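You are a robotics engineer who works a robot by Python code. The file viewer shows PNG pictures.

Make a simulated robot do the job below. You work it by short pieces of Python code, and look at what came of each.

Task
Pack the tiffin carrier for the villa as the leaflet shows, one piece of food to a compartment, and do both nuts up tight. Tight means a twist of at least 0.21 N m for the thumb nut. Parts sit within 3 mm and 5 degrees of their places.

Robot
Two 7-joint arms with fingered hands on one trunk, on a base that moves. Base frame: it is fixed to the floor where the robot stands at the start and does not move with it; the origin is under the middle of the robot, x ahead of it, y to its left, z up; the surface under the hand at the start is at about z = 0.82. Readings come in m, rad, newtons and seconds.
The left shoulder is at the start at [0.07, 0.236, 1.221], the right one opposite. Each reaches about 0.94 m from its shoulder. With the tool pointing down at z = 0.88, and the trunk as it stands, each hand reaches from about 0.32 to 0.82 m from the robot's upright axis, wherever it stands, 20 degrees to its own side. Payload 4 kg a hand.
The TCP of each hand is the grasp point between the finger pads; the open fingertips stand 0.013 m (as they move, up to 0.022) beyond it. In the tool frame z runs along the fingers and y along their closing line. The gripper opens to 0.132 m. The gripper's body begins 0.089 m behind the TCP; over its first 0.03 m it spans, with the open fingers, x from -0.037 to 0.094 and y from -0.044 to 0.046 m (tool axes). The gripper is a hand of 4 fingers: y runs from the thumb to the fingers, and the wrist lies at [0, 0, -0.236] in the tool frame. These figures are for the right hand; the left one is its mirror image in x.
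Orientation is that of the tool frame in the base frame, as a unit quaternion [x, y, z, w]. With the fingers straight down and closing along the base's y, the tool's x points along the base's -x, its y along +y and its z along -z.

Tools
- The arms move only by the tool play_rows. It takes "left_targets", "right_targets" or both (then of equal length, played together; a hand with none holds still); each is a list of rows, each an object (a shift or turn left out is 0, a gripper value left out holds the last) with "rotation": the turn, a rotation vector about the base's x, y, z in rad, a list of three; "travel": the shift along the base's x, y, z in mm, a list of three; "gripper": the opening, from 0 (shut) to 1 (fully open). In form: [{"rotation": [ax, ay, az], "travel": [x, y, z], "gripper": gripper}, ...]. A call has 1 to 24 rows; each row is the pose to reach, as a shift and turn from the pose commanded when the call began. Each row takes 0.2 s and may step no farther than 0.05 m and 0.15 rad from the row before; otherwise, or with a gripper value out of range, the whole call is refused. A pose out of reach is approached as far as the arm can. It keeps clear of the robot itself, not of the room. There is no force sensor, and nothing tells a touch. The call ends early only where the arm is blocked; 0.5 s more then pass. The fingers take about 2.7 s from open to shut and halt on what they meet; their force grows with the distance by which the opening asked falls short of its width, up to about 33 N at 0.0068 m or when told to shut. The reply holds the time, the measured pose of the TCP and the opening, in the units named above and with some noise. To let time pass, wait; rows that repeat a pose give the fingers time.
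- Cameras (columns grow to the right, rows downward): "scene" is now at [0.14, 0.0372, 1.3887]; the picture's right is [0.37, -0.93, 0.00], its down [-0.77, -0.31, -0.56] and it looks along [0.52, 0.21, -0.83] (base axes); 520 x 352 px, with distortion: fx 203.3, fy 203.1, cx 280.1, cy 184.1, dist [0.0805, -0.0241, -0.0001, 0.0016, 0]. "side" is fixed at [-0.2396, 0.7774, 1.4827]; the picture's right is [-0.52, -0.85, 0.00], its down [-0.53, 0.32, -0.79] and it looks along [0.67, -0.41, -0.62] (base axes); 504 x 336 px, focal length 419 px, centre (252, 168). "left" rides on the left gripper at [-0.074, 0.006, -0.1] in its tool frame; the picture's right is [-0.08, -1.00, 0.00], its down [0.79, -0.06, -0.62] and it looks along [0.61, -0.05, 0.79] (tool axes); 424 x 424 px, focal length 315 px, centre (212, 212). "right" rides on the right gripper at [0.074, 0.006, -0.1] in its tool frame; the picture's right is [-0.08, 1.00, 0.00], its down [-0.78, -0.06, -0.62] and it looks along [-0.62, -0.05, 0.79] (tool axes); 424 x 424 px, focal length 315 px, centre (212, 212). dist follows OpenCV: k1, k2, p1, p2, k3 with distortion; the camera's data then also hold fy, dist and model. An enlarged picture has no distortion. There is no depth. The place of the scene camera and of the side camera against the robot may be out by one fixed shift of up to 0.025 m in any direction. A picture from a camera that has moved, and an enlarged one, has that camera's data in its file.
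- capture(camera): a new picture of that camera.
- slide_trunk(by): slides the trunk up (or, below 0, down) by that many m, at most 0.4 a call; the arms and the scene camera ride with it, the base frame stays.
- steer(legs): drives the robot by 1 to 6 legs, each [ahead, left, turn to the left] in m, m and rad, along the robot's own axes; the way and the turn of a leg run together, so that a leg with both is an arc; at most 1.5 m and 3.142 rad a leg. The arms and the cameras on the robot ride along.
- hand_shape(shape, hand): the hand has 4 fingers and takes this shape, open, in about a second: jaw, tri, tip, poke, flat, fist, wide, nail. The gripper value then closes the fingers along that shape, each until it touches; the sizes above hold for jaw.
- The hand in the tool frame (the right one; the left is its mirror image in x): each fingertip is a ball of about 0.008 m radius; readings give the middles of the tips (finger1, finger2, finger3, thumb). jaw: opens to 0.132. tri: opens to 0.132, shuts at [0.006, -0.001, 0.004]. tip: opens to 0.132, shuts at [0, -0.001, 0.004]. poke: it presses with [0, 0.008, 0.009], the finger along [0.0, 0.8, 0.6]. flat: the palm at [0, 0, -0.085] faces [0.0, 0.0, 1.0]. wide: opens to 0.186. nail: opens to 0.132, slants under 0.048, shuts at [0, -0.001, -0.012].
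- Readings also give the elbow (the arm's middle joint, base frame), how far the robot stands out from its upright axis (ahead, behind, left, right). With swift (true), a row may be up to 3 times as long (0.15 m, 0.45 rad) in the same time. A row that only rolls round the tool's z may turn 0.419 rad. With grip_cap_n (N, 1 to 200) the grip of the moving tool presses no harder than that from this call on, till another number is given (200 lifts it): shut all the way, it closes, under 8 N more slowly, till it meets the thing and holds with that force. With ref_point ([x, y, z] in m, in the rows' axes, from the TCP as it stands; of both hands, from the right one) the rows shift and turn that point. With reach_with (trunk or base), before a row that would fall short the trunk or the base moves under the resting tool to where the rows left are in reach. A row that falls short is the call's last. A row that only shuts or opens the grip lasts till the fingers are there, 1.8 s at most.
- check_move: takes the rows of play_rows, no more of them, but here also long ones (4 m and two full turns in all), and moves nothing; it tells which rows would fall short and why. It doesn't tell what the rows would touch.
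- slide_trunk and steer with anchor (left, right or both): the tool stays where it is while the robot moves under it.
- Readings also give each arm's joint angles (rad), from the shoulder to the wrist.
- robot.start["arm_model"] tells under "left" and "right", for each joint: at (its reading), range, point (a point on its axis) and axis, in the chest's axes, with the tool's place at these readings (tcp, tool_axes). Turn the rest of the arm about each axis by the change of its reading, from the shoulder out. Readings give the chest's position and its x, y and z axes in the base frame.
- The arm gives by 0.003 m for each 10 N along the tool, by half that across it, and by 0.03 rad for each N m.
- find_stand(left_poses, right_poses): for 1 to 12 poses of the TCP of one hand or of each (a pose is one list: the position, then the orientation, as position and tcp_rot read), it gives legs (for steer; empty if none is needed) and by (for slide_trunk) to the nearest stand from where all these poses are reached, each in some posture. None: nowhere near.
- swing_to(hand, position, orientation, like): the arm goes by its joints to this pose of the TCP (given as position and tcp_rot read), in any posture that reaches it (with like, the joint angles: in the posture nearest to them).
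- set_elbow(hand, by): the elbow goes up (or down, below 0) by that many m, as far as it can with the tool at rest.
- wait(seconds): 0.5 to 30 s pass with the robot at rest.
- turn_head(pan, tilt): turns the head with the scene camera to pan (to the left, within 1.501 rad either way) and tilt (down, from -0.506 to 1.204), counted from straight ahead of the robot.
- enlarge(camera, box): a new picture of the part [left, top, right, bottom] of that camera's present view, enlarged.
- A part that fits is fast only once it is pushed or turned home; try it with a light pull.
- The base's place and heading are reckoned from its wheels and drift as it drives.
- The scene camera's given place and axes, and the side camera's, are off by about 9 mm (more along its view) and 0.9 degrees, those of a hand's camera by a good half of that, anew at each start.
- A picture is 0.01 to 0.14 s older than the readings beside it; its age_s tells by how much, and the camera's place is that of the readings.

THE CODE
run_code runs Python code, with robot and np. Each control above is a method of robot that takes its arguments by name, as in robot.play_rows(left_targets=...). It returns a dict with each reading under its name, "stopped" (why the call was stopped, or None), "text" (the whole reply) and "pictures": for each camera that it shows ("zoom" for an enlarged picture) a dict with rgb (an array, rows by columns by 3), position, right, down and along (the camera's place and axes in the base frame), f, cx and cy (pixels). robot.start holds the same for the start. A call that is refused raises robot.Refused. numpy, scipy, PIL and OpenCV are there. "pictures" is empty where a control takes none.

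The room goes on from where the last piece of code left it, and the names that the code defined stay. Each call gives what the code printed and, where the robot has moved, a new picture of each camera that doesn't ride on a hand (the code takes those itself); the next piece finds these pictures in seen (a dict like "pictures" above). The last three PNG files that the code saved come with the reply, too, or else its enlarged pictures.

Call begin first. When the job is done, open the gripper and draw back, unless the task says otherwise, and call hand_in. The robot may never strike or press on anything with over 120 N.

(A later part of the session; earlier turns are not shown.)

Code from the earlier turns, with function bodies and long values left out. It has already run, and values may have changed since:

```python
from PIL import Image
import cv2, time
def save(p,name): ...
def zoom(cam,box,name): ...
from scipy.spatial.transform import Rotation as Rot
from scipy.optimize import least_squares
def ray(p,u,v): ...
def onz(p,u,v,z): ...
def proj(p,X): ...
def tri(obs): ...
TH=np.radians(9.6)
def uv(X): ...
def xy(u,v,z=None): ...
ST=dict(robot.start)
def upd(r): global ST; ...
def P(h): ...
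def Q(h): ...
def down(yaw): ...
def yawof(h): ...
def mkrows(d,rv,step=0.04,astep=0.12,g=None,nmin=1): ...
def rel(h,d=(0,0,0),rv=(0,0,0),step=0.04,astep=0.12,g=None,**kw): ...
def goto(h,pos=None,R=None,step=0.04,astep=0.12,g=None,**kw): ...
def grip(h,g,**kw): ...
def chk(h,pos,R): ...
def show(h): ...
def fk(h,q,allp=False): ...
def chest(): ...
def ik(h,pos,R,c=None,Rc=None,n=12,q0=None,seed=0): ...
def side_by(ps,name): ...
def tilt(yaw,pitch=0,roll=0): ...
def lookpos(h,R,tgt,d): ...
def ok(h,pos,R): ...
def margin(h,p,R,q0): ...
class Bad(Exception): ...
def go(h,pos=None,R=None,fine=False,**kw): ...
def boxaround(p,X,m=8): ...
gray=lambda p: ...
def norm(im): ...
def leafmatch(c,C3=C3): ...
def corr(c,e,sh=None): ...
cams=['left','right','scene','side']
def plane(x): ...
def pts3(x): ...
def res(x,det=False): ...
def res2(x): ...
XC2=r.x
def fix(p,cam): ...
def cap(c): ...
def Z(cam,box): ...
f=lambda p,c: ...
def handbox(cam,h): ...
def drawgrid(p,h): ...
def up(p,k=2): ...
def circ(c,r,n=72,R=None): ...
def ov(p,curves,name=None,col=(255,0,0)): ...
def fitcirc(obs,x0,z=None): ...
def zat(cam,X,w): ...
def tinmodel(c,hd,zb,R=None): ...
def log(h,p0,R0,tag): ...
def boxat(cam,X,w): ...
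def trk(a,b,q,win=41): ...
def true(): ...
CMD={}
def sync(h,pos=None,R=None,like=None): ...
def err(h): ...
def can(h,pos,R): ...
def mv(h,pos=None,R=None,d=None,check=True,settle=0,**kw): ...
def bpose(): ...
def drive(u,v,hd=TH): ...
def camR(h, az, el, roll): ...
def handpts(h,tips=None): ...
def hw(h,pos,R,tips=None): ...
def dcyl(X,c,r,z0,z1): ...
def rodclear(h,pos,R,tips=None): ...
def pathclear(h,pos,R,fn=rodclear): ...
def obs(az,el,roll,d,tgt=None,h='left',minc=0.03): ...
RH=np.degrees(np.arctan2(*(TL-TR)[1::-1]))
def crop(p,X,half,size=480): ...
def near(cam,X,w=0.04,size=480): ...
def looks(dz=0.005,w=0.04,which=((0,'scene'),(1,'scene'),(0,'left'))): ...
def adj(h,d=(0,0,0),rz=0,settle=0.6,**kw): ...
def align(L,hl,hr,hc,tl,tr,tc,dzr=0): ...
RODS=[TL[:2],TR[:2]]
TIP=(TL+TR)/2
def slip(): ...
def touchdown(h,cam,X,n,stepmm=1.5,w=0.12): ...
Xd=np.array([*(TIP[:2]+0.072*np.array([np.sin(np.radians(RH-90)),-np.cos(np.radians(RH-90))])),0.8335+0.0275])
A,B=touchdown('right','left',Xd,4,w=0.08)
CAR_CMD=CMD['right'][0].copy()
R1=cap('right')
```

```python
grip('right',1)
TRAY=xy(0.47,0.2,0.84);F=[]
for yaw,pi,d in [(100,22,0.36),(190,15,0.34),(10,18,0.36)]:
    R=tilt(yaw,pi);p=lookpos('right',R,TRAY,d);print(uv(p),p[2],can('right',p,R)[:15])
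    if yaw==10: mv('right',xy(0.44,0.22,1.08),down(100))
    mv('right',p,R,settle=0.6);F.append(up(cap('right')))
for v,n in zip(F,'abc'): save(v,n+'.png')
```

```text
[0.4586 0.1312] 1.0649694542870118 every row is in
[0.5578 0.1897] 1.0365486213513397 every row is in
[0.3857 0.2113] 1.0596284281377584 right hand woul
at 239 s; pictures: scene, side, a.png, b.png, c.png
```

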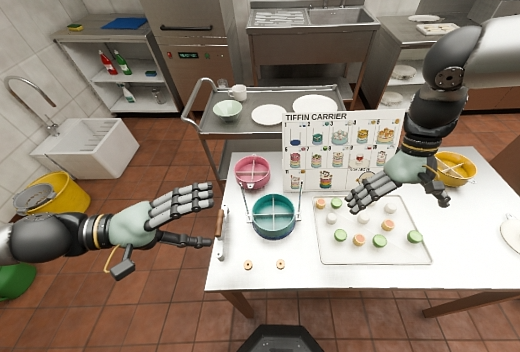

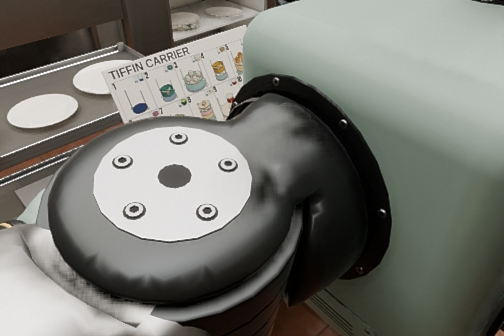

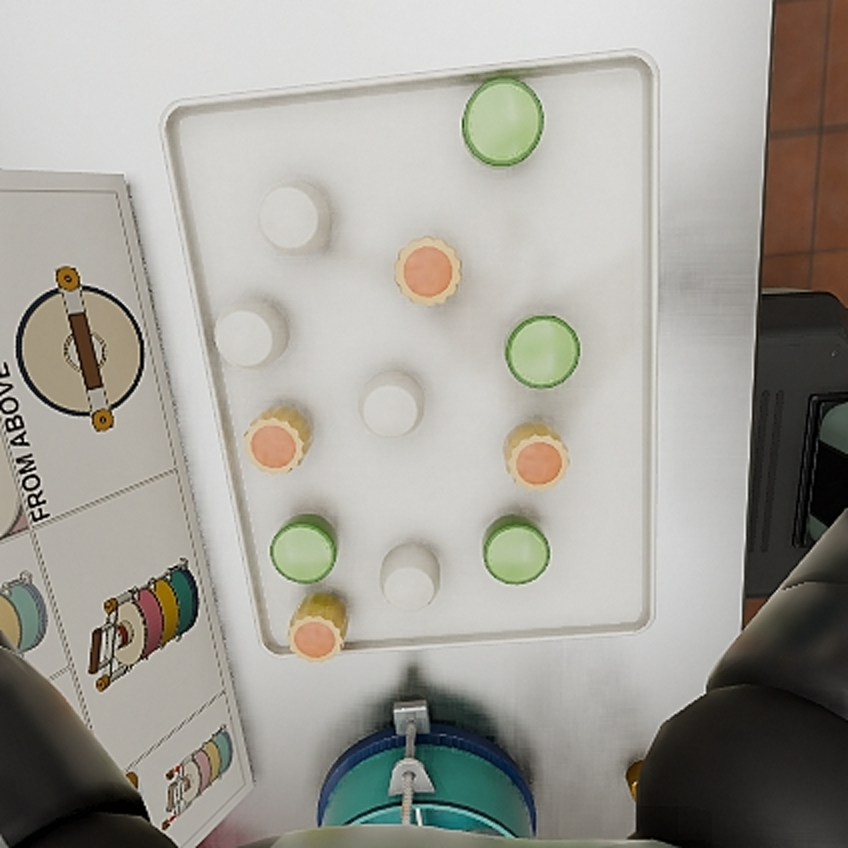

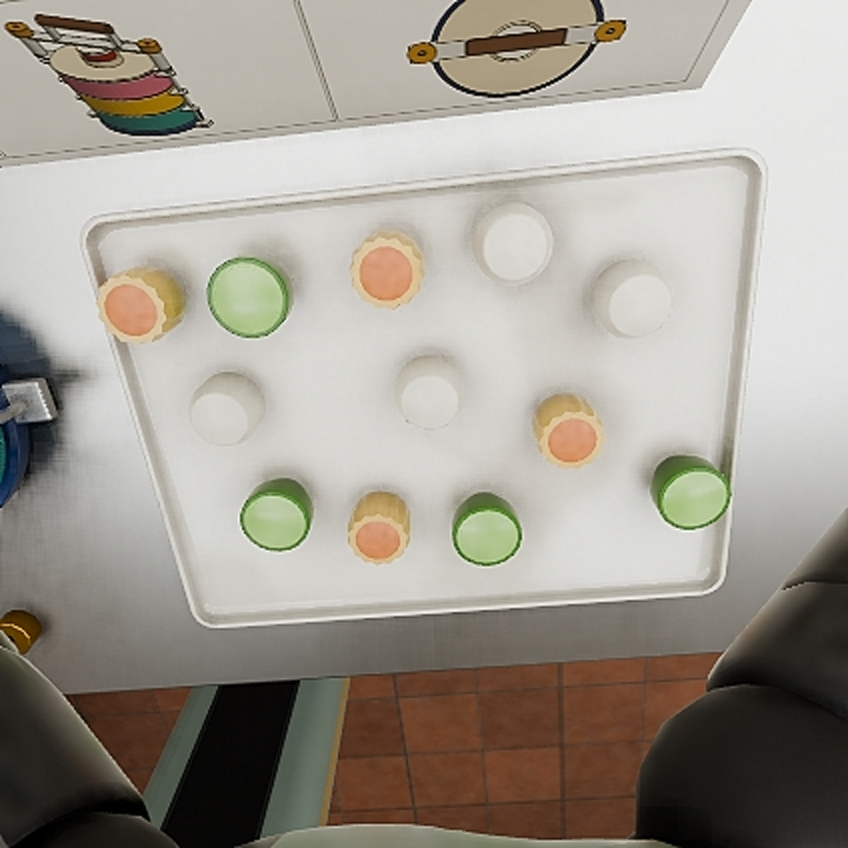

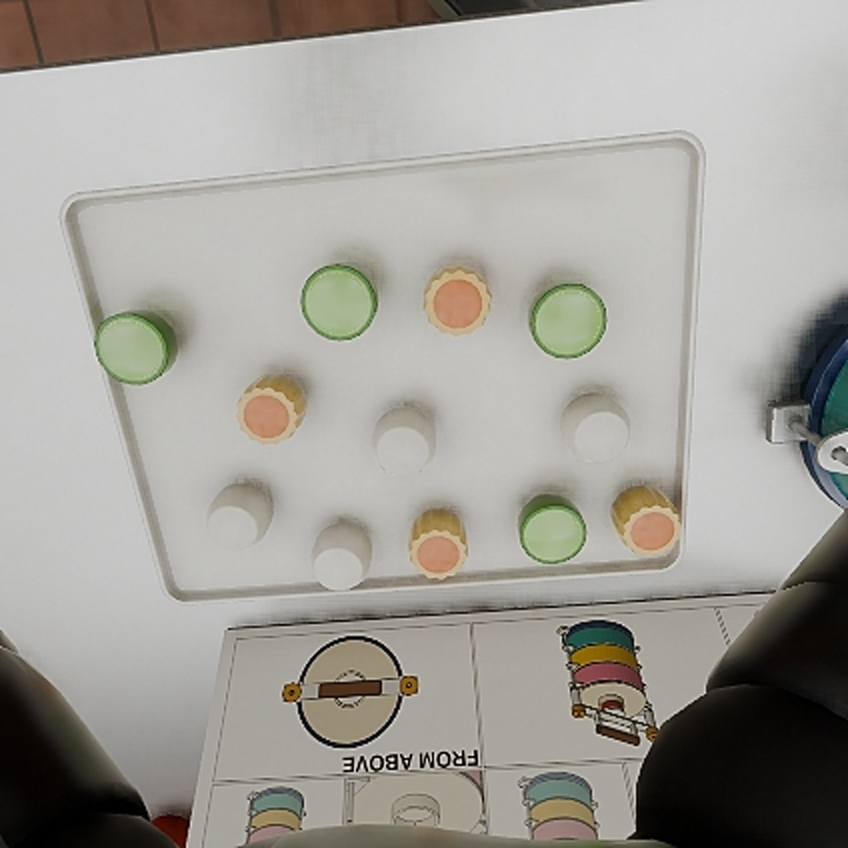

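```python
px={'g1':[(503,122),(693,495),(132,348)],'g2':[(543,352),(487,533),(338,302)],'g3':[(517,553),(275,519),(568,321)],'g4':[(303,553),(247,297),(553,533)],
'o1':[(428,272),(573,439),(267,414)],'o2':[(539,463),(378,540),(457,302)],'o3':[(273,446),(386,273),(438,553)],'o4':[(315,638),(130,309),(651,531)],
'w1':[(288,217),(640,304),(232,523)],'w2':[(243,339),(517,243),(339,568)],'w3':[(389,410),(429,403),(402,450)],'w4':[(409,586),(219,416),(601,435)]}
FOOD={}
for k,v in px.items():
    X,e=tri([(F[i],*v[i]) for i in range(3)]);FOOD[k]=X;print(k,X,uv(X),e)
for n,v in dict(nr=[(655,55),(720,590),(68,200)],nl=[(650,627),(200,622),(698,137)],fl=[(268,649),(88,222),(680,563)],fr=[(168,106),(760,155),(170,595)]).items(): X,e=tri([(F[i],*v[i]) for i in range(3)]);print(n,X,uv(X),e)
Lz=zat('left',FOOD['g3']*0.5+FOOD['w4']*0.5,0.16)
save(up(Lz),'a.png')
```

```text
g1 [0.4008 0.1181 0.8434] [0.4149 0.0496] [0.0002, 0.001, 0.0008]
g2 [0.3646 0.23   0.8439] [0.3978 0.166 ] [0.0004, 0.0007, 0.001]
g3 [0.3624 0.3525 0.8445] [0.4162 0.2871] [0.0002, 0.0006, 0.0007]
g4 [0.4902 0.3655 0.8455] [0.5443 0.2787] [0.0007, 0.0005, 0.0008]
o1 [0.4306 0.1933 0.8482] [0.4568 0.1188] [0.0007, 0.0001, 0.0006]
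o2 [0.3579 0.2924 0.8496] [0.4016 0.2287] [0.0006, 0.0006, 0.0009]
o3 [0.509  0.2978 0.8495] [0.5515 0.2087] [0.0009, 0.0005, 0.0007]
o4 [0.48   0.4215 0.85  ] [0.5436 0.3355] [0.0003, 0.0009, 0.0008]
w1 [0.5048 0.1725 0.845 ] [0.5265 0.0859] [0.0017, 0.0008, 0.0015]
w2 [0.5278 0.2381 0.847 ] [0.5601 0.1467] [0.001, 0.0005, 0.0007]
w3 [0.4446 0.2707 0.8486] [0.4835 0.1927] [0.0012, 0.0011, 0.0009]
w4 [0.4247 0.3818 0.8452] [0.4825 0.3057] [0.0004, 0.0007, 0.0004]
nr [0.3275 0.0782 0.8272] [0.336  0.0225] [0.0007, 0.0014, 0.0021]
nl [0.2659 0.4063 0.8257] [0.3299 0.3563] [0.0005, 0.0012, 0.001]
fl [0.5158 0.4547 0.8216] [0.5844 0.3623] [0.0009, 0.0016, 0.0021]
fr [0.5767 0.1229 0.8227] [0.5891 0.025 ] [0.0008, 0.0014, 0.0008]
at 239 s; pictures: a.png
```

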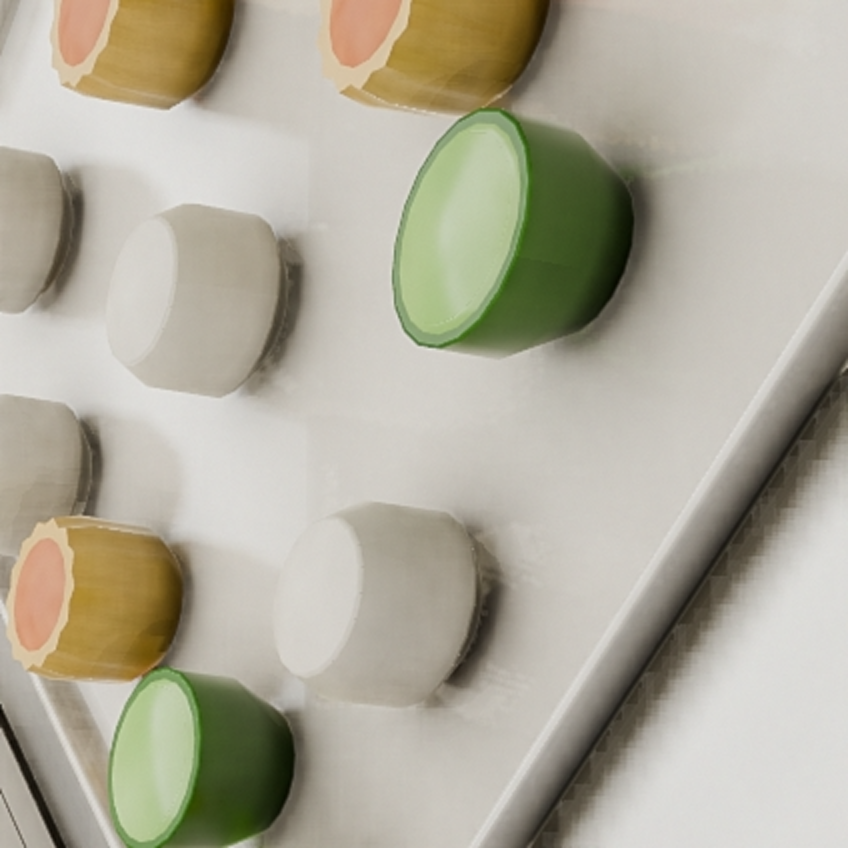

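```python
Lu=up(Lz)
for k,top,wid,bot in [('w4',(319,595),(502,707),(478,595)),('g3',(461,227),(108,352),(633,222)),('o3',(41,594),(517,680),(183,596))]:
    d=np.dot(FOOD[k]-Lu['position'],Lu['along']);print(k,'mm/px',d/Lu['f']*1000,'width',(wid[1]-wid[0])*d/Lu['f'],'proj',proj(Lu,FOOD[k]),top, tri([(Lu,*top)]+[(F[i],*px[k][i]) for i in range(3)]))
def prof(k,pr):
    X=tri([(Lu,*{'w4':(319,595),'g3':(461,227),'o3':(41,594)}[k]),(F[0],*px[k][0])])[0];print(k,X)
    return [circ(X-[0,0,dz],r,40) for dz,r in pr]
ov(Lu,prof('w4',[(0,.0135),(.008,.017),(.021,.017),(.03,.013)])+prof('g3',[(0,.019),(.012,.019),(.028,.013)])+prof('o3',[(0,.016),(.01,.018),(.024,.018),(.033,.015)]),'a.png');
```

```text
w4 mm/px 0.19756433806111998 width 0.0405006893025296 proj [[356.0231 603.4907]] (319, 595) (array([0.4252, 0.3797, 0.8505]), [0.0019, 0.0011, 0.0019, 0.0024])
g3 mm/px 0.18162652484555017 width 0.04431687206231423 proj [[498.0007 228.9706]] (461, 227) (array([0.3636, 0.351 , 0.8491]), [0.0016, 0.0009, 0.002, 0.002])
o3 mm/px 0.23800260296378795 width 0.038794424283097435 proj [[ 58.8836 594.4341]] (41, 594) (array([0.5088, 0.2974, 0.8526]), [0.0016, 0.0006, 0.0007, 0.0021])
w4 [0.4258 0.3784 0.8515]
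g3 [0.364  0.3501 0.8502]
o3 [0.5095 0.2969 0.8534]
at 239 s; pictures: a.png
```

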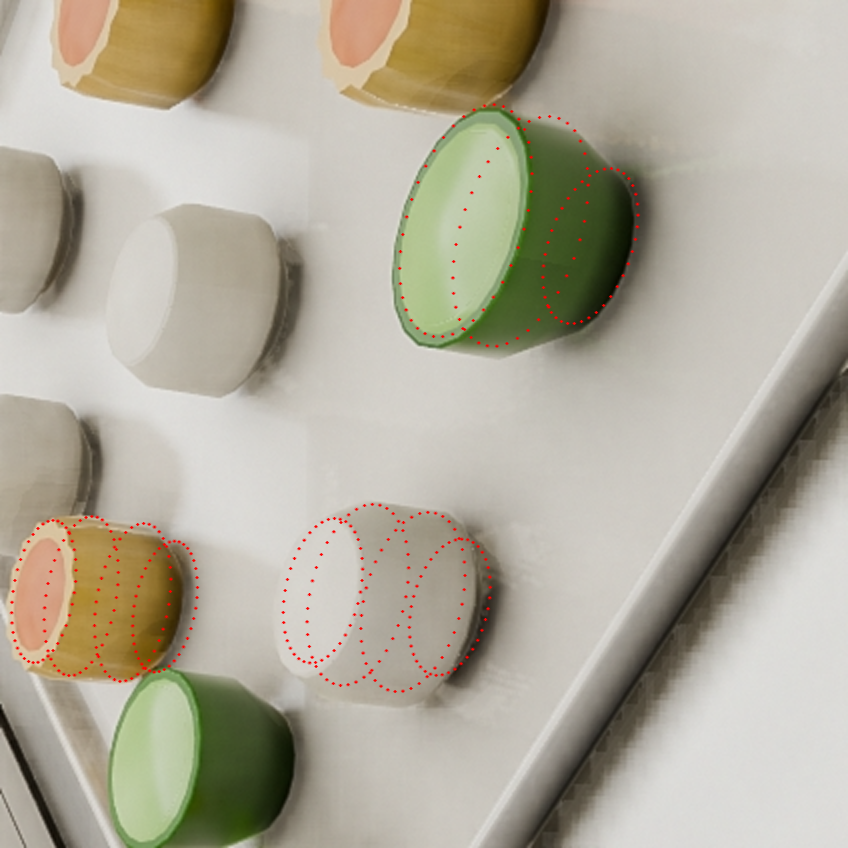

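```python
def raw(c):
    p=robot.capture(camera=c)['pictures'][c];p['cam']=c;return p
def leafd(X):
    u=X[:,0]*np.cos(TH)+X[:,1]*np.sin(TH);v=-X[:,0]*np.sin(TH)+X[:,1]*np.cos(TH)
    a=np.array([0.605,0.82]);b=np.array([0.757,1.085]);ab=b-a
    W=np.c_[u,X[:,2]]-a;t=np.clip(W@ab/(ab@ab),0,1);d=np.linalg.norm(W-t[:,None]*ab,axis=1)
    return np.hypot(d,np.maximum(0,np.maximum(0.055-v,v-0.485)))
def envclear(h,pos,R,tips=None):
    X,r=hw(h,pos,R,tips)
    return min((leafd(X)-r).min(),min((dcyl(X,c,.003,.82,1.04)-r).min() for c in RODS))
G=[]
for yaw,pi,ro,d in [(10,0,0,.3),(-30,10,0,.28),(50,30,0,.27),(60,0,0,.30),(100,-5,0,.3),(140,10,10,.27),(185,10,0,.28),(230,15,0,.3),(150,30,-10,.33),(90,35,0,.42),(30,-15,0,.36)]:
    R=tilt(yaw,pi,ro);p=lookpos('right',R,xy(.47,.19,.85),d)
    t=can('right',p,R);pc=pathclear('right',p,R,envclear);low=(lambda X,r:(X[:,2]-r).min())(*hw('right',p,R))
    print(yaw,pi,uv(p),round(p[2],3),t[:12],round(pc,3),round(low,3))
    if t.startswith('every') and pc>0.025 and low>0.9:
        mv('right',p,R,settle=0.6);G.append(raw('right'))
side_by(G[:4],'a.png');side_by(G[4:8],'b.png')
```

```text
10 0 [0.359  0.1981] 0.986 every row is 0.127 0.991
-30 10 [0.4162 0.2448] 0.985 every row is 0.08 0.986
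50 30 [0.4469 0.1801] 0.993 every row is 0.08 0.985
60 0 [0.3924 0.1102] 0.986 every row is 0.159 0.991
100 -5 [0.4619 0.0676] 0.976 every row is 0.112 0.979
140 10 [0.4963 0.1177] 0.974 every row is 0.11 0.957
185 10 [0.5454 0.176 ] 0.985 every row is 0.117 0.986
230 15 [0.5307 0.2299] 1.01 every row is 0.091 1.008
150 30 [0.5064 0.1825] 1.052 every row is 0.091 1.042
90 35 [0.4521 0.1731] 1.144 every row is 0.134 1.134
30 -15 [0.2875 0.1348] 0.988 right hand w 0.204 0.987
at 266 s; pictures: scene, side, a.png, b.png
```

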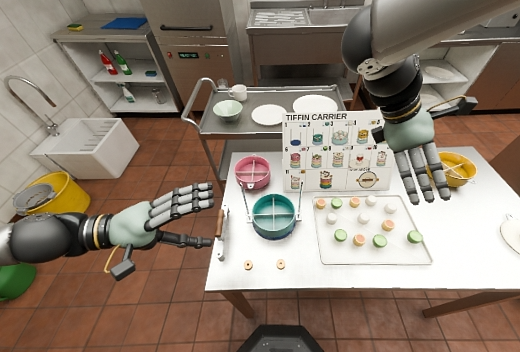

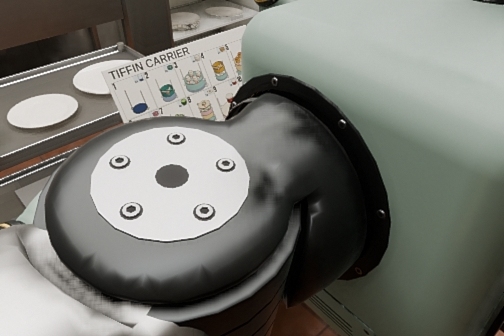

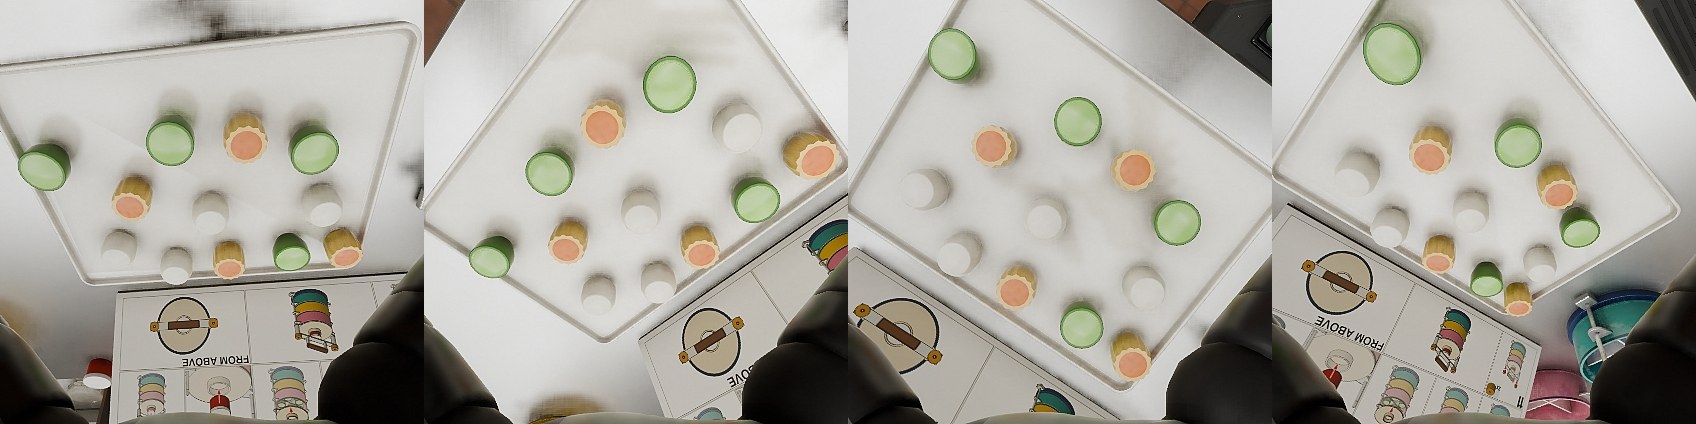

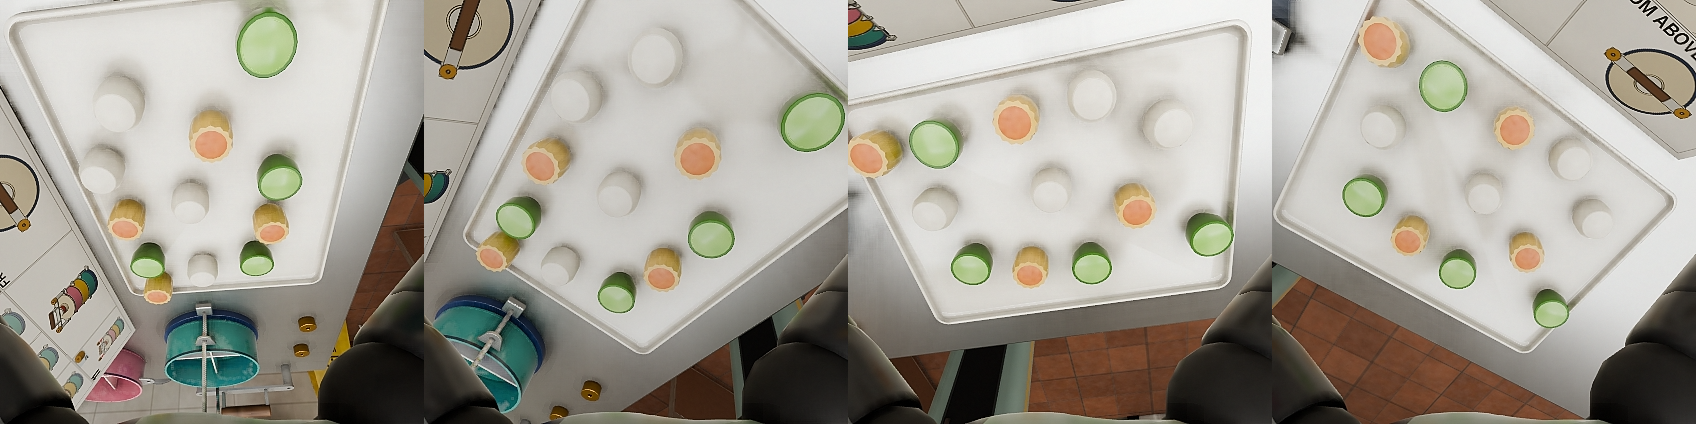

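```python
def ortho(p,c,half,mmpp=0.25):
    n=int(2*half*1000/mmpp);g=(np.arange(n)-(n-1)/2)*mmpp/1000
    XX,YY=np.meshgrid(g,g)   # rows: -x (far is up), cols: -y (right)
    X=np.c_[c[0]-YY.ravel(),c[1]-XX.ravel(),np.full(n*n,c[2])]
    q=proj(p,X).astype(np.float32).reshape(n,n,2)
    im=cv2.remap(np.asarray(p['rgb']).astype(np.uint8),q[...,0],q[...,1],cv2.INTER_CUBIC)
    return im,X.reshape(n,n,3)
def topdet(p,k,c):
    im,X=ortho(p,c,0.032);im=cv2.GaussianBlur(im,(0,0),1.5);hsv=cv2.cvtColor(im,cv2.COLOR_RGB2HSV).astype(float);n=im.shape[0]
    H,S,Vv=hsv[...,0],hsv[...,1],hsv[...,2]
    if k[0]=='o': m=((H<13)|(H>170))&(S>60)&(Vv>120);ar=np.pi*48**2
    else:
        v0=np.median(Vv[n//2-25:n//2+25,n//2-25:n//2+25]);m=(H>35)&(H<65)&(S>25)&(Vv>v0*0.85);ar=np.pi*70**2
    m=cv2.morphologyEx(m.astype(np.uint8),cv2.MORPH_OPEN,np.ones((5,5)))
    nl,lab=cv2.connectedComponents(m);l=lab[n//2,n//2]
    if l==0: return None
    cs=max(cv2.findContours((lab==l).astype(np.uint8),cv2.RETR_EXTERNAL,cv2.CHAIN_APPROX_NONE)[0],key=len)
    (cx,cy),(a,b),_=cv2.fitEllipse(cs)
    if abs(a/b-1)>0.09 or not 0.7<cv2.contourArea(cs)/ar<1.3: return None
    Xc=np.array([c[0]-(cy-(n-1)/2)*0.00025,c[1]-(cx-(n-1)/2)*0.00025,c[2]])
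    return proj(p,Xc)[0],(a+b)/8
def rawz(cam,box):
    p=robot.enlarge(camera=cam,box=[int(round(b)) for b in box])['pictures']['zoom'];p['cam']=cam;return p
mv('right',xy(0.44,0.0,1.14),down(90),settle=0.5)
G.append(rawz('scene',boxat('scene',xy(.47,.19,.85),0.42)))
G.append(rawz('left',boxat('left',xy(.47,.19,.85),0.3)))
keys=[k for k in FOOD if k[0]!='w']
for k in keys: FOOD[k][2]=0.8485 if k[0]=='g' else 0.852
HB=ST['robot x, y, heading'][2]
for g in G:
    gg=fix(g,g['cam']);g['o']={}
    for k in keys:
        r=topdet(gg,k,FOOD[k])
        if r is not None and 12<r[0][0]<g['rgb'].shape[1]-12 and 12<r[0][1]: g['o'][k]=r[0]
    print(g['cam'],list(g['o']))
N1=len(XC2)
def res3(x,det=False):
    r=res2(x[:N1]);pt=x[N1:N1+24].reshape(8,3);out=[]
    for j,g in enumerate(G):
        if not g['o']: continue
        i=cams.index(g['cam']);cc=corr(g,x[11+6*i:17+6*i]+x[N1+24+6*j:N1+30+6*j],Rot.from_euler('z',HB).apply(x[35:38]) if i>=2 else None)
        out.append(((proj(cc,pt[[keys.index(k) for k in g['o']]])-np.array(list(g['o'].values())))/(0.3*max(1,g['f']/400))).ravel())
    if det: return out
    return np.r_[r,np.concatenate(out),x[N1+24:]/np.tile([.0005]*3+[.0015]*3,len(G)),(pt[:4,2]-pt[:4,2].mean())/.0005,(pt[4:,2]-pt[4:,2].mean())/.0005]
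r=least_squares(res3,np.r_[XC2,np.array([FOOD[k] for k in keys]).ravel(),np.zeros(6*len(G))],x_scale=0.01,max_nfev=12,loss='soft_l1',f_scale=2);XC3=r.x
print(XC3[11:35].reshape(4,6),XC3[35:38]);print(XC3[N1:N1+24].reshape(8,3));print(np.round(XC3[N1+24:].reshape(-1,6)*1000,1));print([round(float(np.sqrt((o**2).mean())),2) for o in res3(XC3,True)])
```

```text
right ['g1', 'g2', 'g3', 'g4', 'o1', 'o2', 'o3', 'o4']
right ['g1', 'g2', 'g3', 'g4', 'o1', 'o2', 'o3', 'o4']
right ['g1', 'g2', 'g3', 'g4', 'o1', 'o2', 'o3', 'o4']
right ['g1', 'g2', 'g3', 'g4', 'o1', 'o2', 'o3', 'o4']
right ['g1', 'g2', 'g3', 'g4', 'o1', 'o2', 'o3']
right ['g1', 'g2', 'g3', 'g4', 'o1', 'o2', 'o3', 'o4']
right ['g1', 'g2', 'g3', 'g4', 'o1', 'o3', 'o4']
right ['g1', 'g2', 'g3', 'g4', 'o1', 'o2', 'o3', 'o4']
right ['g1', 'g2', 'g3', 'g4', 'o1', 'o2', 'o3', 'o4']
right ['g1', 'g2', 'g3', 'g4', 'o1', 'o2', 'o3', 'o4']
scene ['g1', 'g2', 'g3', 'g4', 'o1', 'o2', 'o3', 'o4']
left ['g3', 'g4', 'o1', 'o2', 'o3', 'o4']
[[ 0.0021 -0.0014  0.0023  0.003   0.0024  0.0113]
 [ 0.0039  0.0028 -0.0033 -0.0028  0.0042  0.0088]
 [ 0.0009  0.012   0.0018  0.0078 -0.0226 -0.0109]
 [-0.0012 -0.0024  0.0013 -0.0022  0.0027  0.0029]] [ 0.0125 -0.0079 -0.0009]
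[[0.4013 0.1191 0.8504]
 [0.3655 0.2297 0.8503]
 [0.3634 0.3511 0.8501]
 [0.4902 0.3638 0.8502]
 [0.4313 0.193  0.8529]
 [0.3592 0.2916 0.8526]
 [0.509  0.2968 0.8529]
 [0.4798 0.4202 0.8529]]
[[ 0.4 -0.1  0.4  0.5  0.6  0.2]
 [-0.3  0.3  0.1 -0.5 -0.2 -0.1]
 [-0.1  0.5  0.7 -0.8 -0.3 -1. ]
 [ 0.7  0.1 -0.1 -0.3  1.9  0.7]
 [ 0.2 -0.4 -0.5  0.5  1.3 -0.4]
 [ 0.1 -0.2 -0.1  0.6  0.1  0.2]
 [ 0.1  0.2  0.  -0.4 -0.1  1.1]
 [-0.1 -0.3 -0.3  0.6  0.1 -0.4]
 [ 0.1  0.   0.1 -0.   0.2  0.3]
 [-0.   0.2 -0.3 -0.9 -0.   0.4]
 [ 0.2  0.1  0.1 -0.7  0.5 -0.3]
 [-0.2 -0.  -0.   0.4 -1.2 -0.2]]
[0.25, 0.21, 0.23, 0.26, 0.26, 0.2, 0.32, 0.24, 0.16, 0.2, 0.25, 0.24]
at 269 s; pictures: scene, side, 638_zoom.png, 640_zoom.png
```

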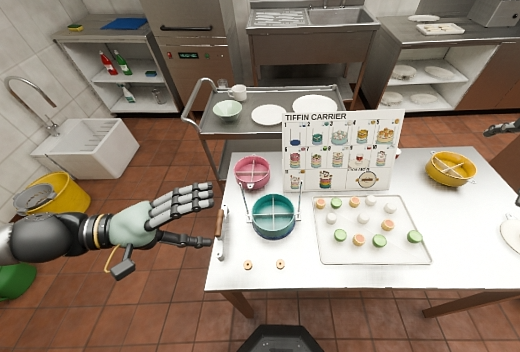

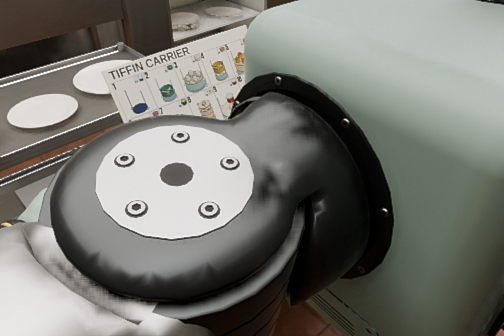

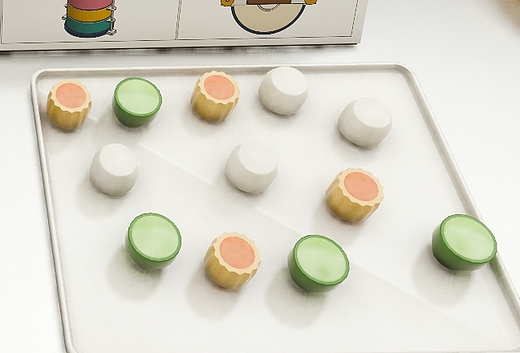

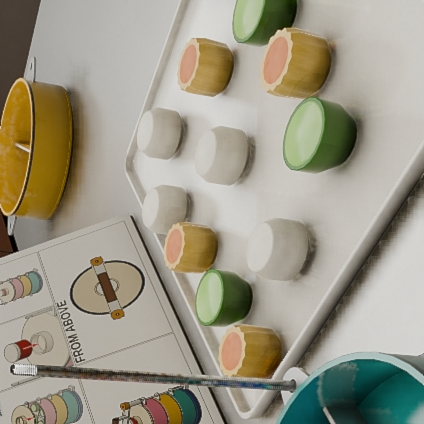

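```python
ERR={n:XC3[11+6*i:17+6*i].copy() for i,n in enumerate(cams)};SH=XC3[35:38].copy()
for i,k in enumerate(keys): FOOD[k]=XC3[N1+3*i:N1+3*i+3].copy()
GF=[corr(g,ERR[g['cam']]+XC3[N1+24+6*j:N1+30+6*j],Rot.from_euler('z',HB).apply(SH) if g['cam']=='scene' else None) for j,g in enumerate(G)]
rows=[]
for k in ['w1','w2','w3','w4']:
    FOOD[k][2]=0.853;row=[]
    for j in (0,2,4,6,7):
        im,X=ortho(GF[j],FOOD[k],0.03);g=cv2.cvtColor(im,cv2.COLOR_RGB2GRAY);g=cv2.normalize(np.clip(g,np.percentile(g,5),255),None,0,255,cv2.NORM_MINMAX).astype(np.uint8);im=np.dstack([g]*3).copy()
        cv2.circle(im,(120,120),56,(255,0,0),1);row.append(im)
    rows.append(np.hstack(row))
Image.fromarray(np.vstack(rows)).save('a.png')
```

```text
at 269 s; pictures: a.png
```

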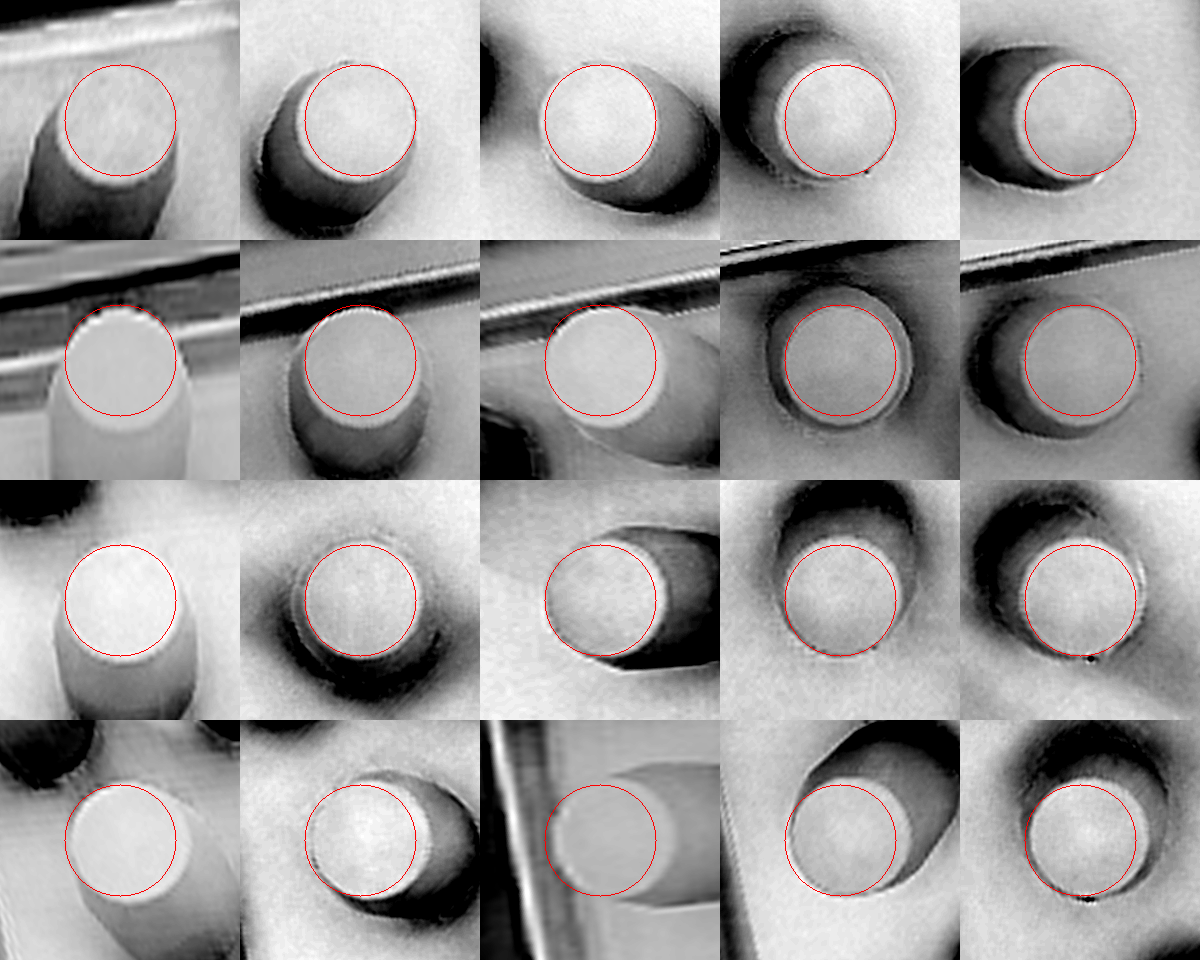

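```python
for k,d in dict(w1=(-.7,1.0),w2=(-1.7,-.5),w3=(0.2,-.7),w4=(0.2,-2.5)).items(): FOOD[k][:2]+=np.array(d)/1000
def handpts(h,tips=None):
    tips=np.array(ST[h+'_fingertips'] if tips is None else tips,float);S=[]
    def seg(a,b,r,n=9):
        for t in np.linspace(0,1,n): S.append(np.r_[np.array(a)*(1-t)+np.array(b)*t,r])
    for t in tips[:3]:
        y=t[1];I=lambda v:np.interp(y,[0.008,0.0244,0.079,0.1],v)
        pip=[t[0],I([.043,.0505,.065,.063]),I([-.036,-.038,-.05,-.052])];dip=[t[0],I([.026,.040,.077,.085]),I([-.003,-.005,-.02,-.026])]
        seg([t[0],.03,-.088],pip,.009);seg(pip,dip,.008);seg(dip,t,.008,6)
    t=tips[3];y=-t[1];I=lambda v:np.interp(y,[0.01,0.0276,0.077,0.102],v)
    pip=[0,-I([.046,.054,.062,.068]),I([-.038,-.039,-.044,-.05])];dip=[0,-I([.021,.036,.075,.092]),I([-.009,-.011,-.014,-.028])]
    seg([0,-.027,-.085],pip,.0105);seg(pip,dip,.0095);seg(dip,t,.0085,6)
    s=1 if h=='right' else -1
    seg([0,-.012,-.112],[0,.012,-.112],.036,3);seg([0,0,-.15],[0,0,-.27],.04,5)
    seg([s*.04,.006,-.11],[s*.08,.006,-.107],.017,4);seg([-s*.047,.0,-.125],[-s*.047,.0,-.095],.013,3)
    return np.array(S)
def tiptips(w): return [[.023,.1,-.01],[0,w/2+.007,.005],[-.023,.1,-.01],[0,-w/2-.009,.004]]
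def tind(X):
    # tin frame: rods along y, z=0 at the tin's bottom
    r=np.hypot(X[:,0],X[:,1]);z=X[:,2]
    wall=np.hypot(np.maximum(np.abs(r-.0735)-.0015,0),np.maximum(z-.05,0))
    dv=[np.sqrt(np.maximum(np.abs(X[:,i])-.001,0)**2+np.maximum(z-.0275,0)**2+np.maximum(r-.072,0)**2) for i in(0,1)]
    rod=np.hypot(np.hypot(X[:,0],np.abs(X[:,1])-.0875),np.maximum(z-.21,0))-.003
    ear=np.hypot(np.maximum(np.hypot(X[:,0],np.abs(X[:,1])-.0865)-.012,0),np.maximum(np.abs(z-.04)-.0015,0))
    return np.array([wall,dv[0],dv[1],rod,ear])
def placeR(sx,sy,dyaw,lean,roll):
    t=np.degrees(np.arctan2(-sy,sx))   # fingers point away from the rod line
    R=down(t-90+dyaw*sx*sy)
    ax=R.apply([0,1,0]);out=np.array([sx,sy,0.])
    sgn=np.sign(np.cross(ax,[0,0,-1])@out)
    return Rot.from_rotvec(ax*np.radians(lean)*sgn)*R*Rot.from_euler('x',roll,degrees=True)
PINCH=np.array([0,-.001,.0045])
def clr(rho,dyaw,lean,roll,hgt,w,det=False,sx=1,sy=1):
    R=placeR(sx,sy,dyaw,lean,roll);c=np.array([sx*rho/2**.5,sy*rho/2**.5,.003+hgt])
    X,r=hw('right',c-R.apply(PINCH),R,tiptips(w));D=tind(X)-r
    return (np.round(D.min(1)*1000,1),D.argmin(1)) if det else D.min()
import itertools
for w in (0.042,0.045):
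 for hgt in (0.022,0.025,0.028):
  best=sorted([(clr(0.0425,dy,le,ro,hgt,w),dy,le,ro) for dy in range(-30,31,5) for le in (0,5,10,15,20) for ro in(-10,-5,0,5,10)],reverse=True)
  b0=[b for b in best if b[3]==0][0]
  print(w,hgt,[(round(b[0]*1000,1),)+b[1:] for b in best[:3]],b0,clr(0.0425,*b0[1:],hgt,w,True)[0])
```

```text
0.042 0.022 [(np.float64(-2.4), 0, 0, -5), (np.float64(-2.6), 0, 5, -5), (np.float64(-2.8), 5, 0, 0)] (np.float64(-0.0027794588577844974), 5, 0, 0) [-2.5 -2.8 -2.  12.   9.6]
0.042 0.025 [(np.float64(-1.2), 0, 0, -5), (np.float64(-1.4), 0, 5, -5), (np.float64(-1.5), -5, 10, -5)] (np.float64(-0.001736682199078187), 0, 0, 0) [ 0.8 -0.  -1.7  7.6  8.4]
0.042 0.028 [(np.float64(0.6), -5, 10, -5), (np.float64(0.5), -5, 15, -5), (np.float64(0.4), -5, 20, -5)] (np.float64(0.000325718825665941), 0, 0, 0) [1.6 0.9 0.3 7.6 9.6]
0.045 0.022 [(np.float64(-3.3), 0, 0, -5), (np.float64(-3.6), 0, 5, -5), (np.float64(-3.8), 0, 10, -5)] (np.float64(-0.0038538866577429434), 5, 0, 0) [-2.8 -3.9 -2.4 12.   9.1]
0.045 0.025 [(np.float64(-2.0), -5, 10, -5), (np.float64(-2.1), 0, 0, -5), (np.float64(-2.2), -5, 15, -5)] (np.float64(-0.0022281321103942856), 0, 0, 0) [ 0.3 -0.9 -2.2  7.6  7.7]
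0.045 0.028 [(np.float64(-0.1), -5, 10, -5), (np.float64(-0.2), -5, 15, -5), (np.float64(-0.4), -5, 20, -5)] (np.float64(-0.0003672782527826485), 0, 0, 0) [ 1.  -0.  -0.4  7.6  8.9]
at 269 s; pictures: none, as the robot has not moved
```

```python
print(obs(-65,30,-45,0.40,tgt=[*TIP[:2],0.92]))
W=[]
for yaw,pi in [(100,30),(20,22)]:
    R=tilt(yaw,pi);p=lookpos('right',R,[*TIP[:2],0.87],0.35);print(uv(p),p[2],pathclear('right',p,R,envclear))
    assert pathclear('right',p,R,envclear)>0.02
    mv('right',p,R,settle=0.6);W.append(zat('right',[*TIP[:2],0.87],0.22))
W=[up(w) for w in W]
side_by([ov(w,tinmodel(CAR_CMD[:2],RH,0.833)) for w in W],'a.png');save(up(cap('left')),'b.png')
```

```text
0.1446828635584183
[0.4754 0.475 ] 1.0924553707911384 0.09956359354035509
Traceback (most recent call last):
  File "code53", line 7, in <module>
    mv('right',p,R,settle=0.6);W.append(zat('right',[*TIP[:2],0.87],0.22))
    ~~^^^^^^^^^^^^^^^^^^^^^^^^
  File "code29", line 18, in mv
    if not t.startswith('every row'): raise Bad(t)
                                      ^^^^^^^^^^^^
Bad: right hand would fall short: row 1 (row 1: the arm would meet the robot's body; short by 0.023 m and 0.035 rad; no clear posture reaches the last pose from here; it does with the base 0.1 m ahead and 0.0 to the left; it does with the tool turned by [0.035, -0.227, 0.122] rad about the base axes; with reach_with the robot looks for a place from which the rows are in reach)
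right fingertips at the last pose, as now bent (base frame): [[0.291, 0.517, 1.115], [0.288, 0.536, 1.103], [0.284, 0.556, 1.092], [0.488, 0.573, 1.107]]
at 273 s; pictures: scene, side
```

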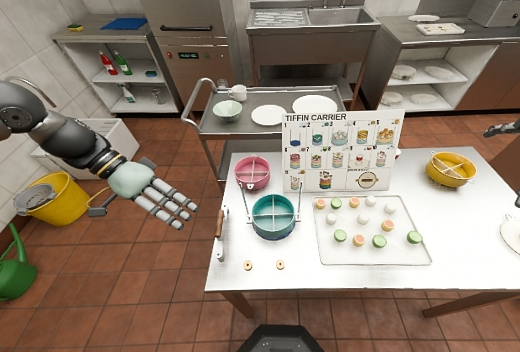

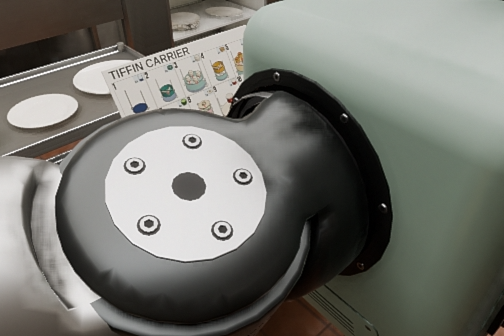

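```python
W=[]
for yaw,pi,off in [(100,5,(0,-.03)),(200,5,(0.02,0))]:
    R=tilt(yaw,pi);p=np.array([TIP[0]+off[0],TIP[1]+off[1],1.08]);print(pathclear('right',p,R,envclear))
    assert pathclear('right',p,R,envclear)>0.02
    mv('right',p,R,settle=0.6);W.append(zat('right',[*TIP[:2],0.87],0.22))
W=[up(w) for w in W]
side_by([ov(w,tinmodel(CAR_CMD[:2],RH,0.833)) for w in W],'a.png');save(up(cap('left')),'b.png')
```

```text
0.09674321458770505
0.04622376193482348
at 281 s; pictures: scene, side, a.png, b.png
```

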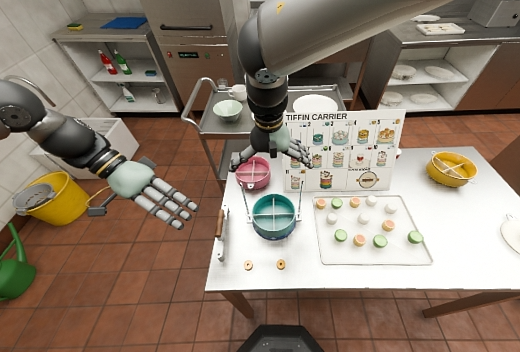

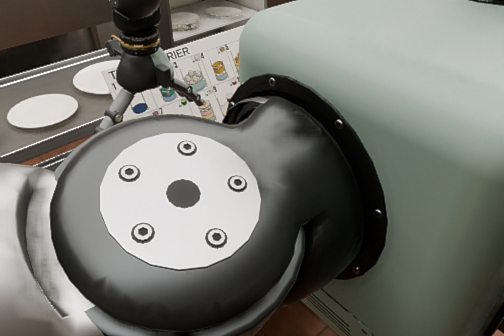

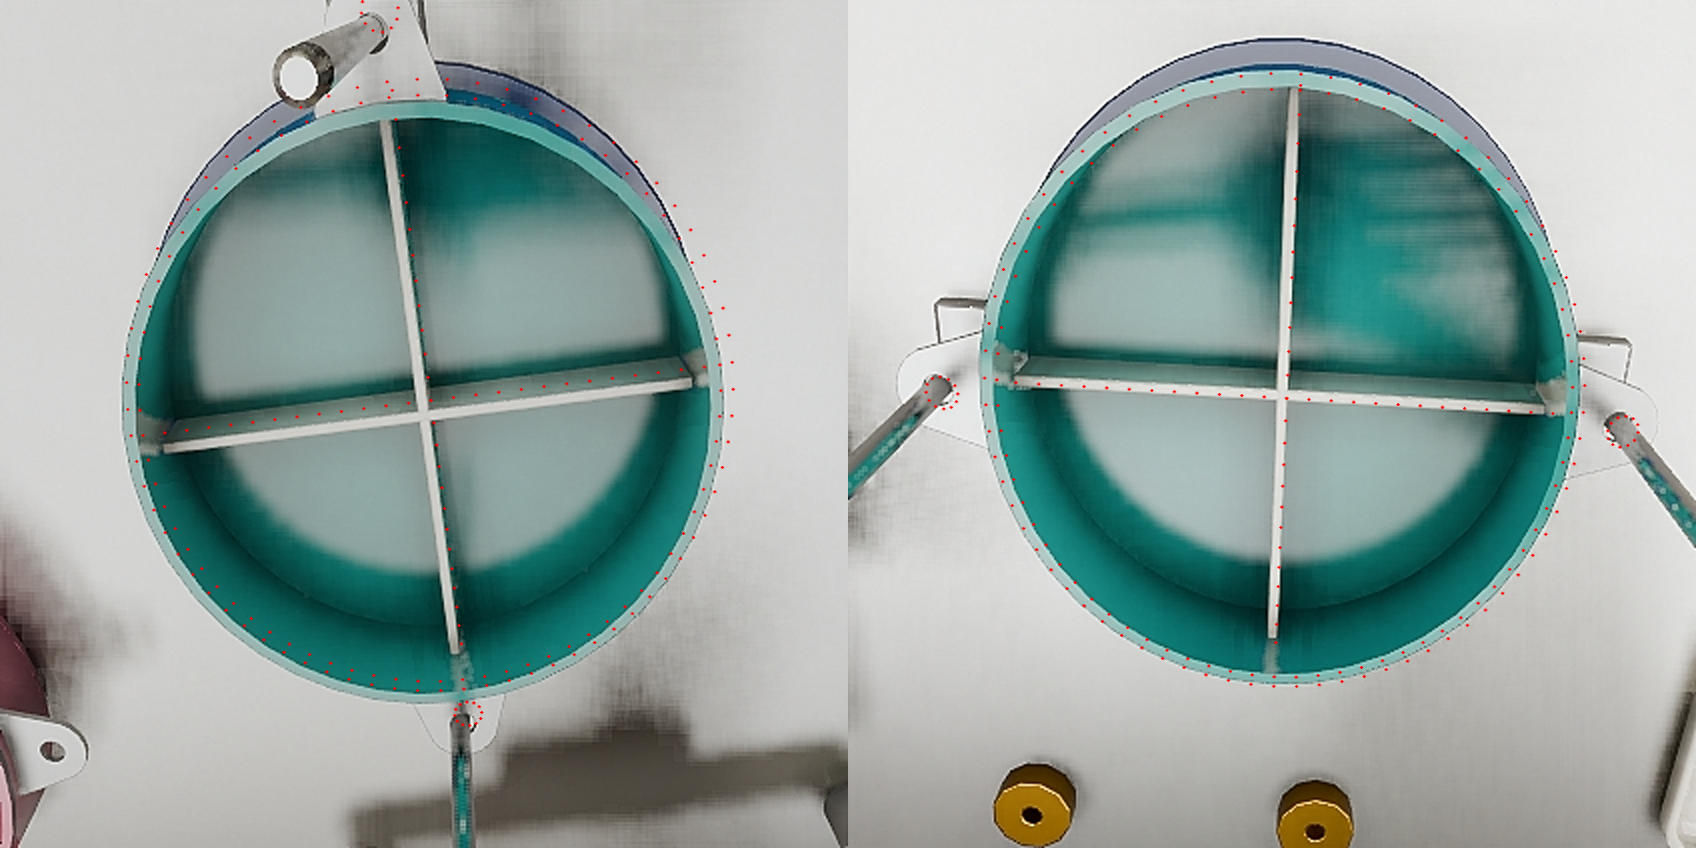

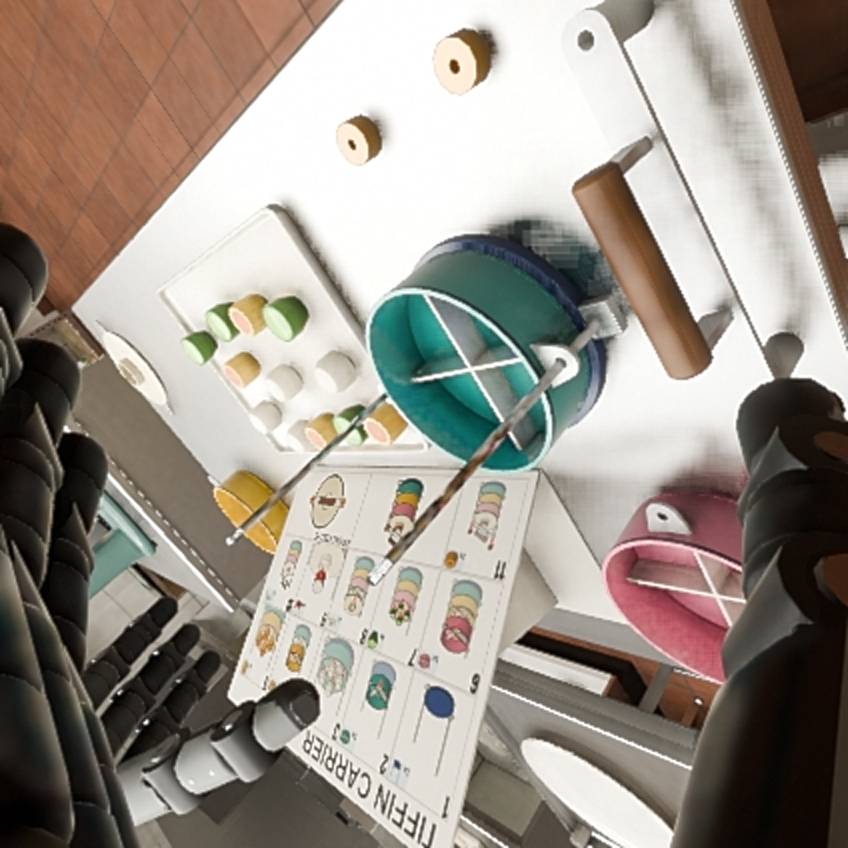

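```python
x=tri([(W[0],424,416),(W[1],434,395)]);print(x,onz(W[0],424,416,0.8605),onz(W[1],434,395,0.8605))
CC=(onz(W[0],424,416,0.8605)+onz(W[1],434,395,0.8605))[:2]/2;print(CC)
YAW={'right':200.0}
FD={'w':(0.037,0.030,0.0215),'g':(0.040,0.027,0.0215),'o':(0.036,0.030,0.0215)}   # width,height,pinch height
ONTRAY=set(FOOD)
def pickclear(k,yaw):
    w,H,ph=FD[k[0]];R=down(yaw);c=FOOD[k]-[0,0,H-ph];X,r=hw('right',c-R.apply(PINCH),R,tiptips(w+0.016))
    d=[(dcyl(X,FOOD[j],0.02,0.82,FOOD[j][2])-r).min() for j in ONTRAY if j!=k]
    d+=[(leafd(X)-r).min(),(dcyl(X,CC,0.1,0.82,1.04)-r).min()]
    return min(d)
for k in ['w1','w2','w3','w4']:
    print(k,[(y,int(pickclear(k,y)*1000)) for y in range(-60,231,15)])
def mvy(h,pos,yaw,**kw):
    y0=YAW[h];n=int(np.ceil(abs(yaw-y0)/150+1e-9)) or 1;p0=CMD[h][0].copy()
    for i in range(1,n+1): mv(h,p0+(np.array(pos)-p0)*i/n,down(y0+(yaw-y0)*i/n),**kw)
    YAW[h]=yaw
mvy('right',xy(0.46,0.28,1.085),150)
upd(robot.hand_shape(shape='tip',hand='right'));print(grip('right',0.053/0.132,grip_cap_n=6),ST['right_fingertips'])
```

```text
(array([0.3952, 0.5824, 0.868 ]), [0.0005, 0.0005]) [0.3947 0.5849 0.8605] [0.3937 0.5817 0.8605]
[0.3942 0.5833]
w1 [(-60, -6), (-45, -3), (-30, -3), (-15, -4), (0, 0), (15, -1), (30, -1), (45, -1), (60, 2), (75, 0), (90, 2), (105, 0), (120, 1), (135, 0), (150, 1), (165, 0), (180, 4), (195, 12), (210, 22), (225, 16)]
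w2 [(-60, -7), (-45, -7), (-30, -6), (-15, -2), (0, -5), (15, -8), (30, -6), (45, 0), (60, -1), (75, -1), (90, -1), (105, -1), (120, -1), (135, -1), (150, -3), (165, -4), (180, -1), (195, -5), (210, -2), (225, -7)]
w3 [(-60, -2), (-45, 0), (-30, 0), (-15, 0), (0, -1), (15, -1), (30, -1), (45, 3), (60, -1), (75, 0), (90, -1), (105, 0), (120, 0), (135, 0), (150, 1), (165, 2), (180, 0), (195, -1), (210, -1), (225, -1)]
w4 [(-60, -3), (-45, -3), (-30, 3), (-15, -1), (0, -4), (15, -4), (30, -2), (45, 10), (60, 4), (75, 1), (90, 3), (105, -1), (120, -2), (135, -1), (150, -1), (165, -1), (180, -1), (195, -1), (210, -1), (225, 1)]
0.0536 [[0.0226, 0.1032, -0.0128], [-0.0005, 0.0337, 0.0048], [-0.0229, 0.0974, -0.009], [-0.0001, -0.0372, 0.0032]]
at 287 s; pictures: scene, side
```

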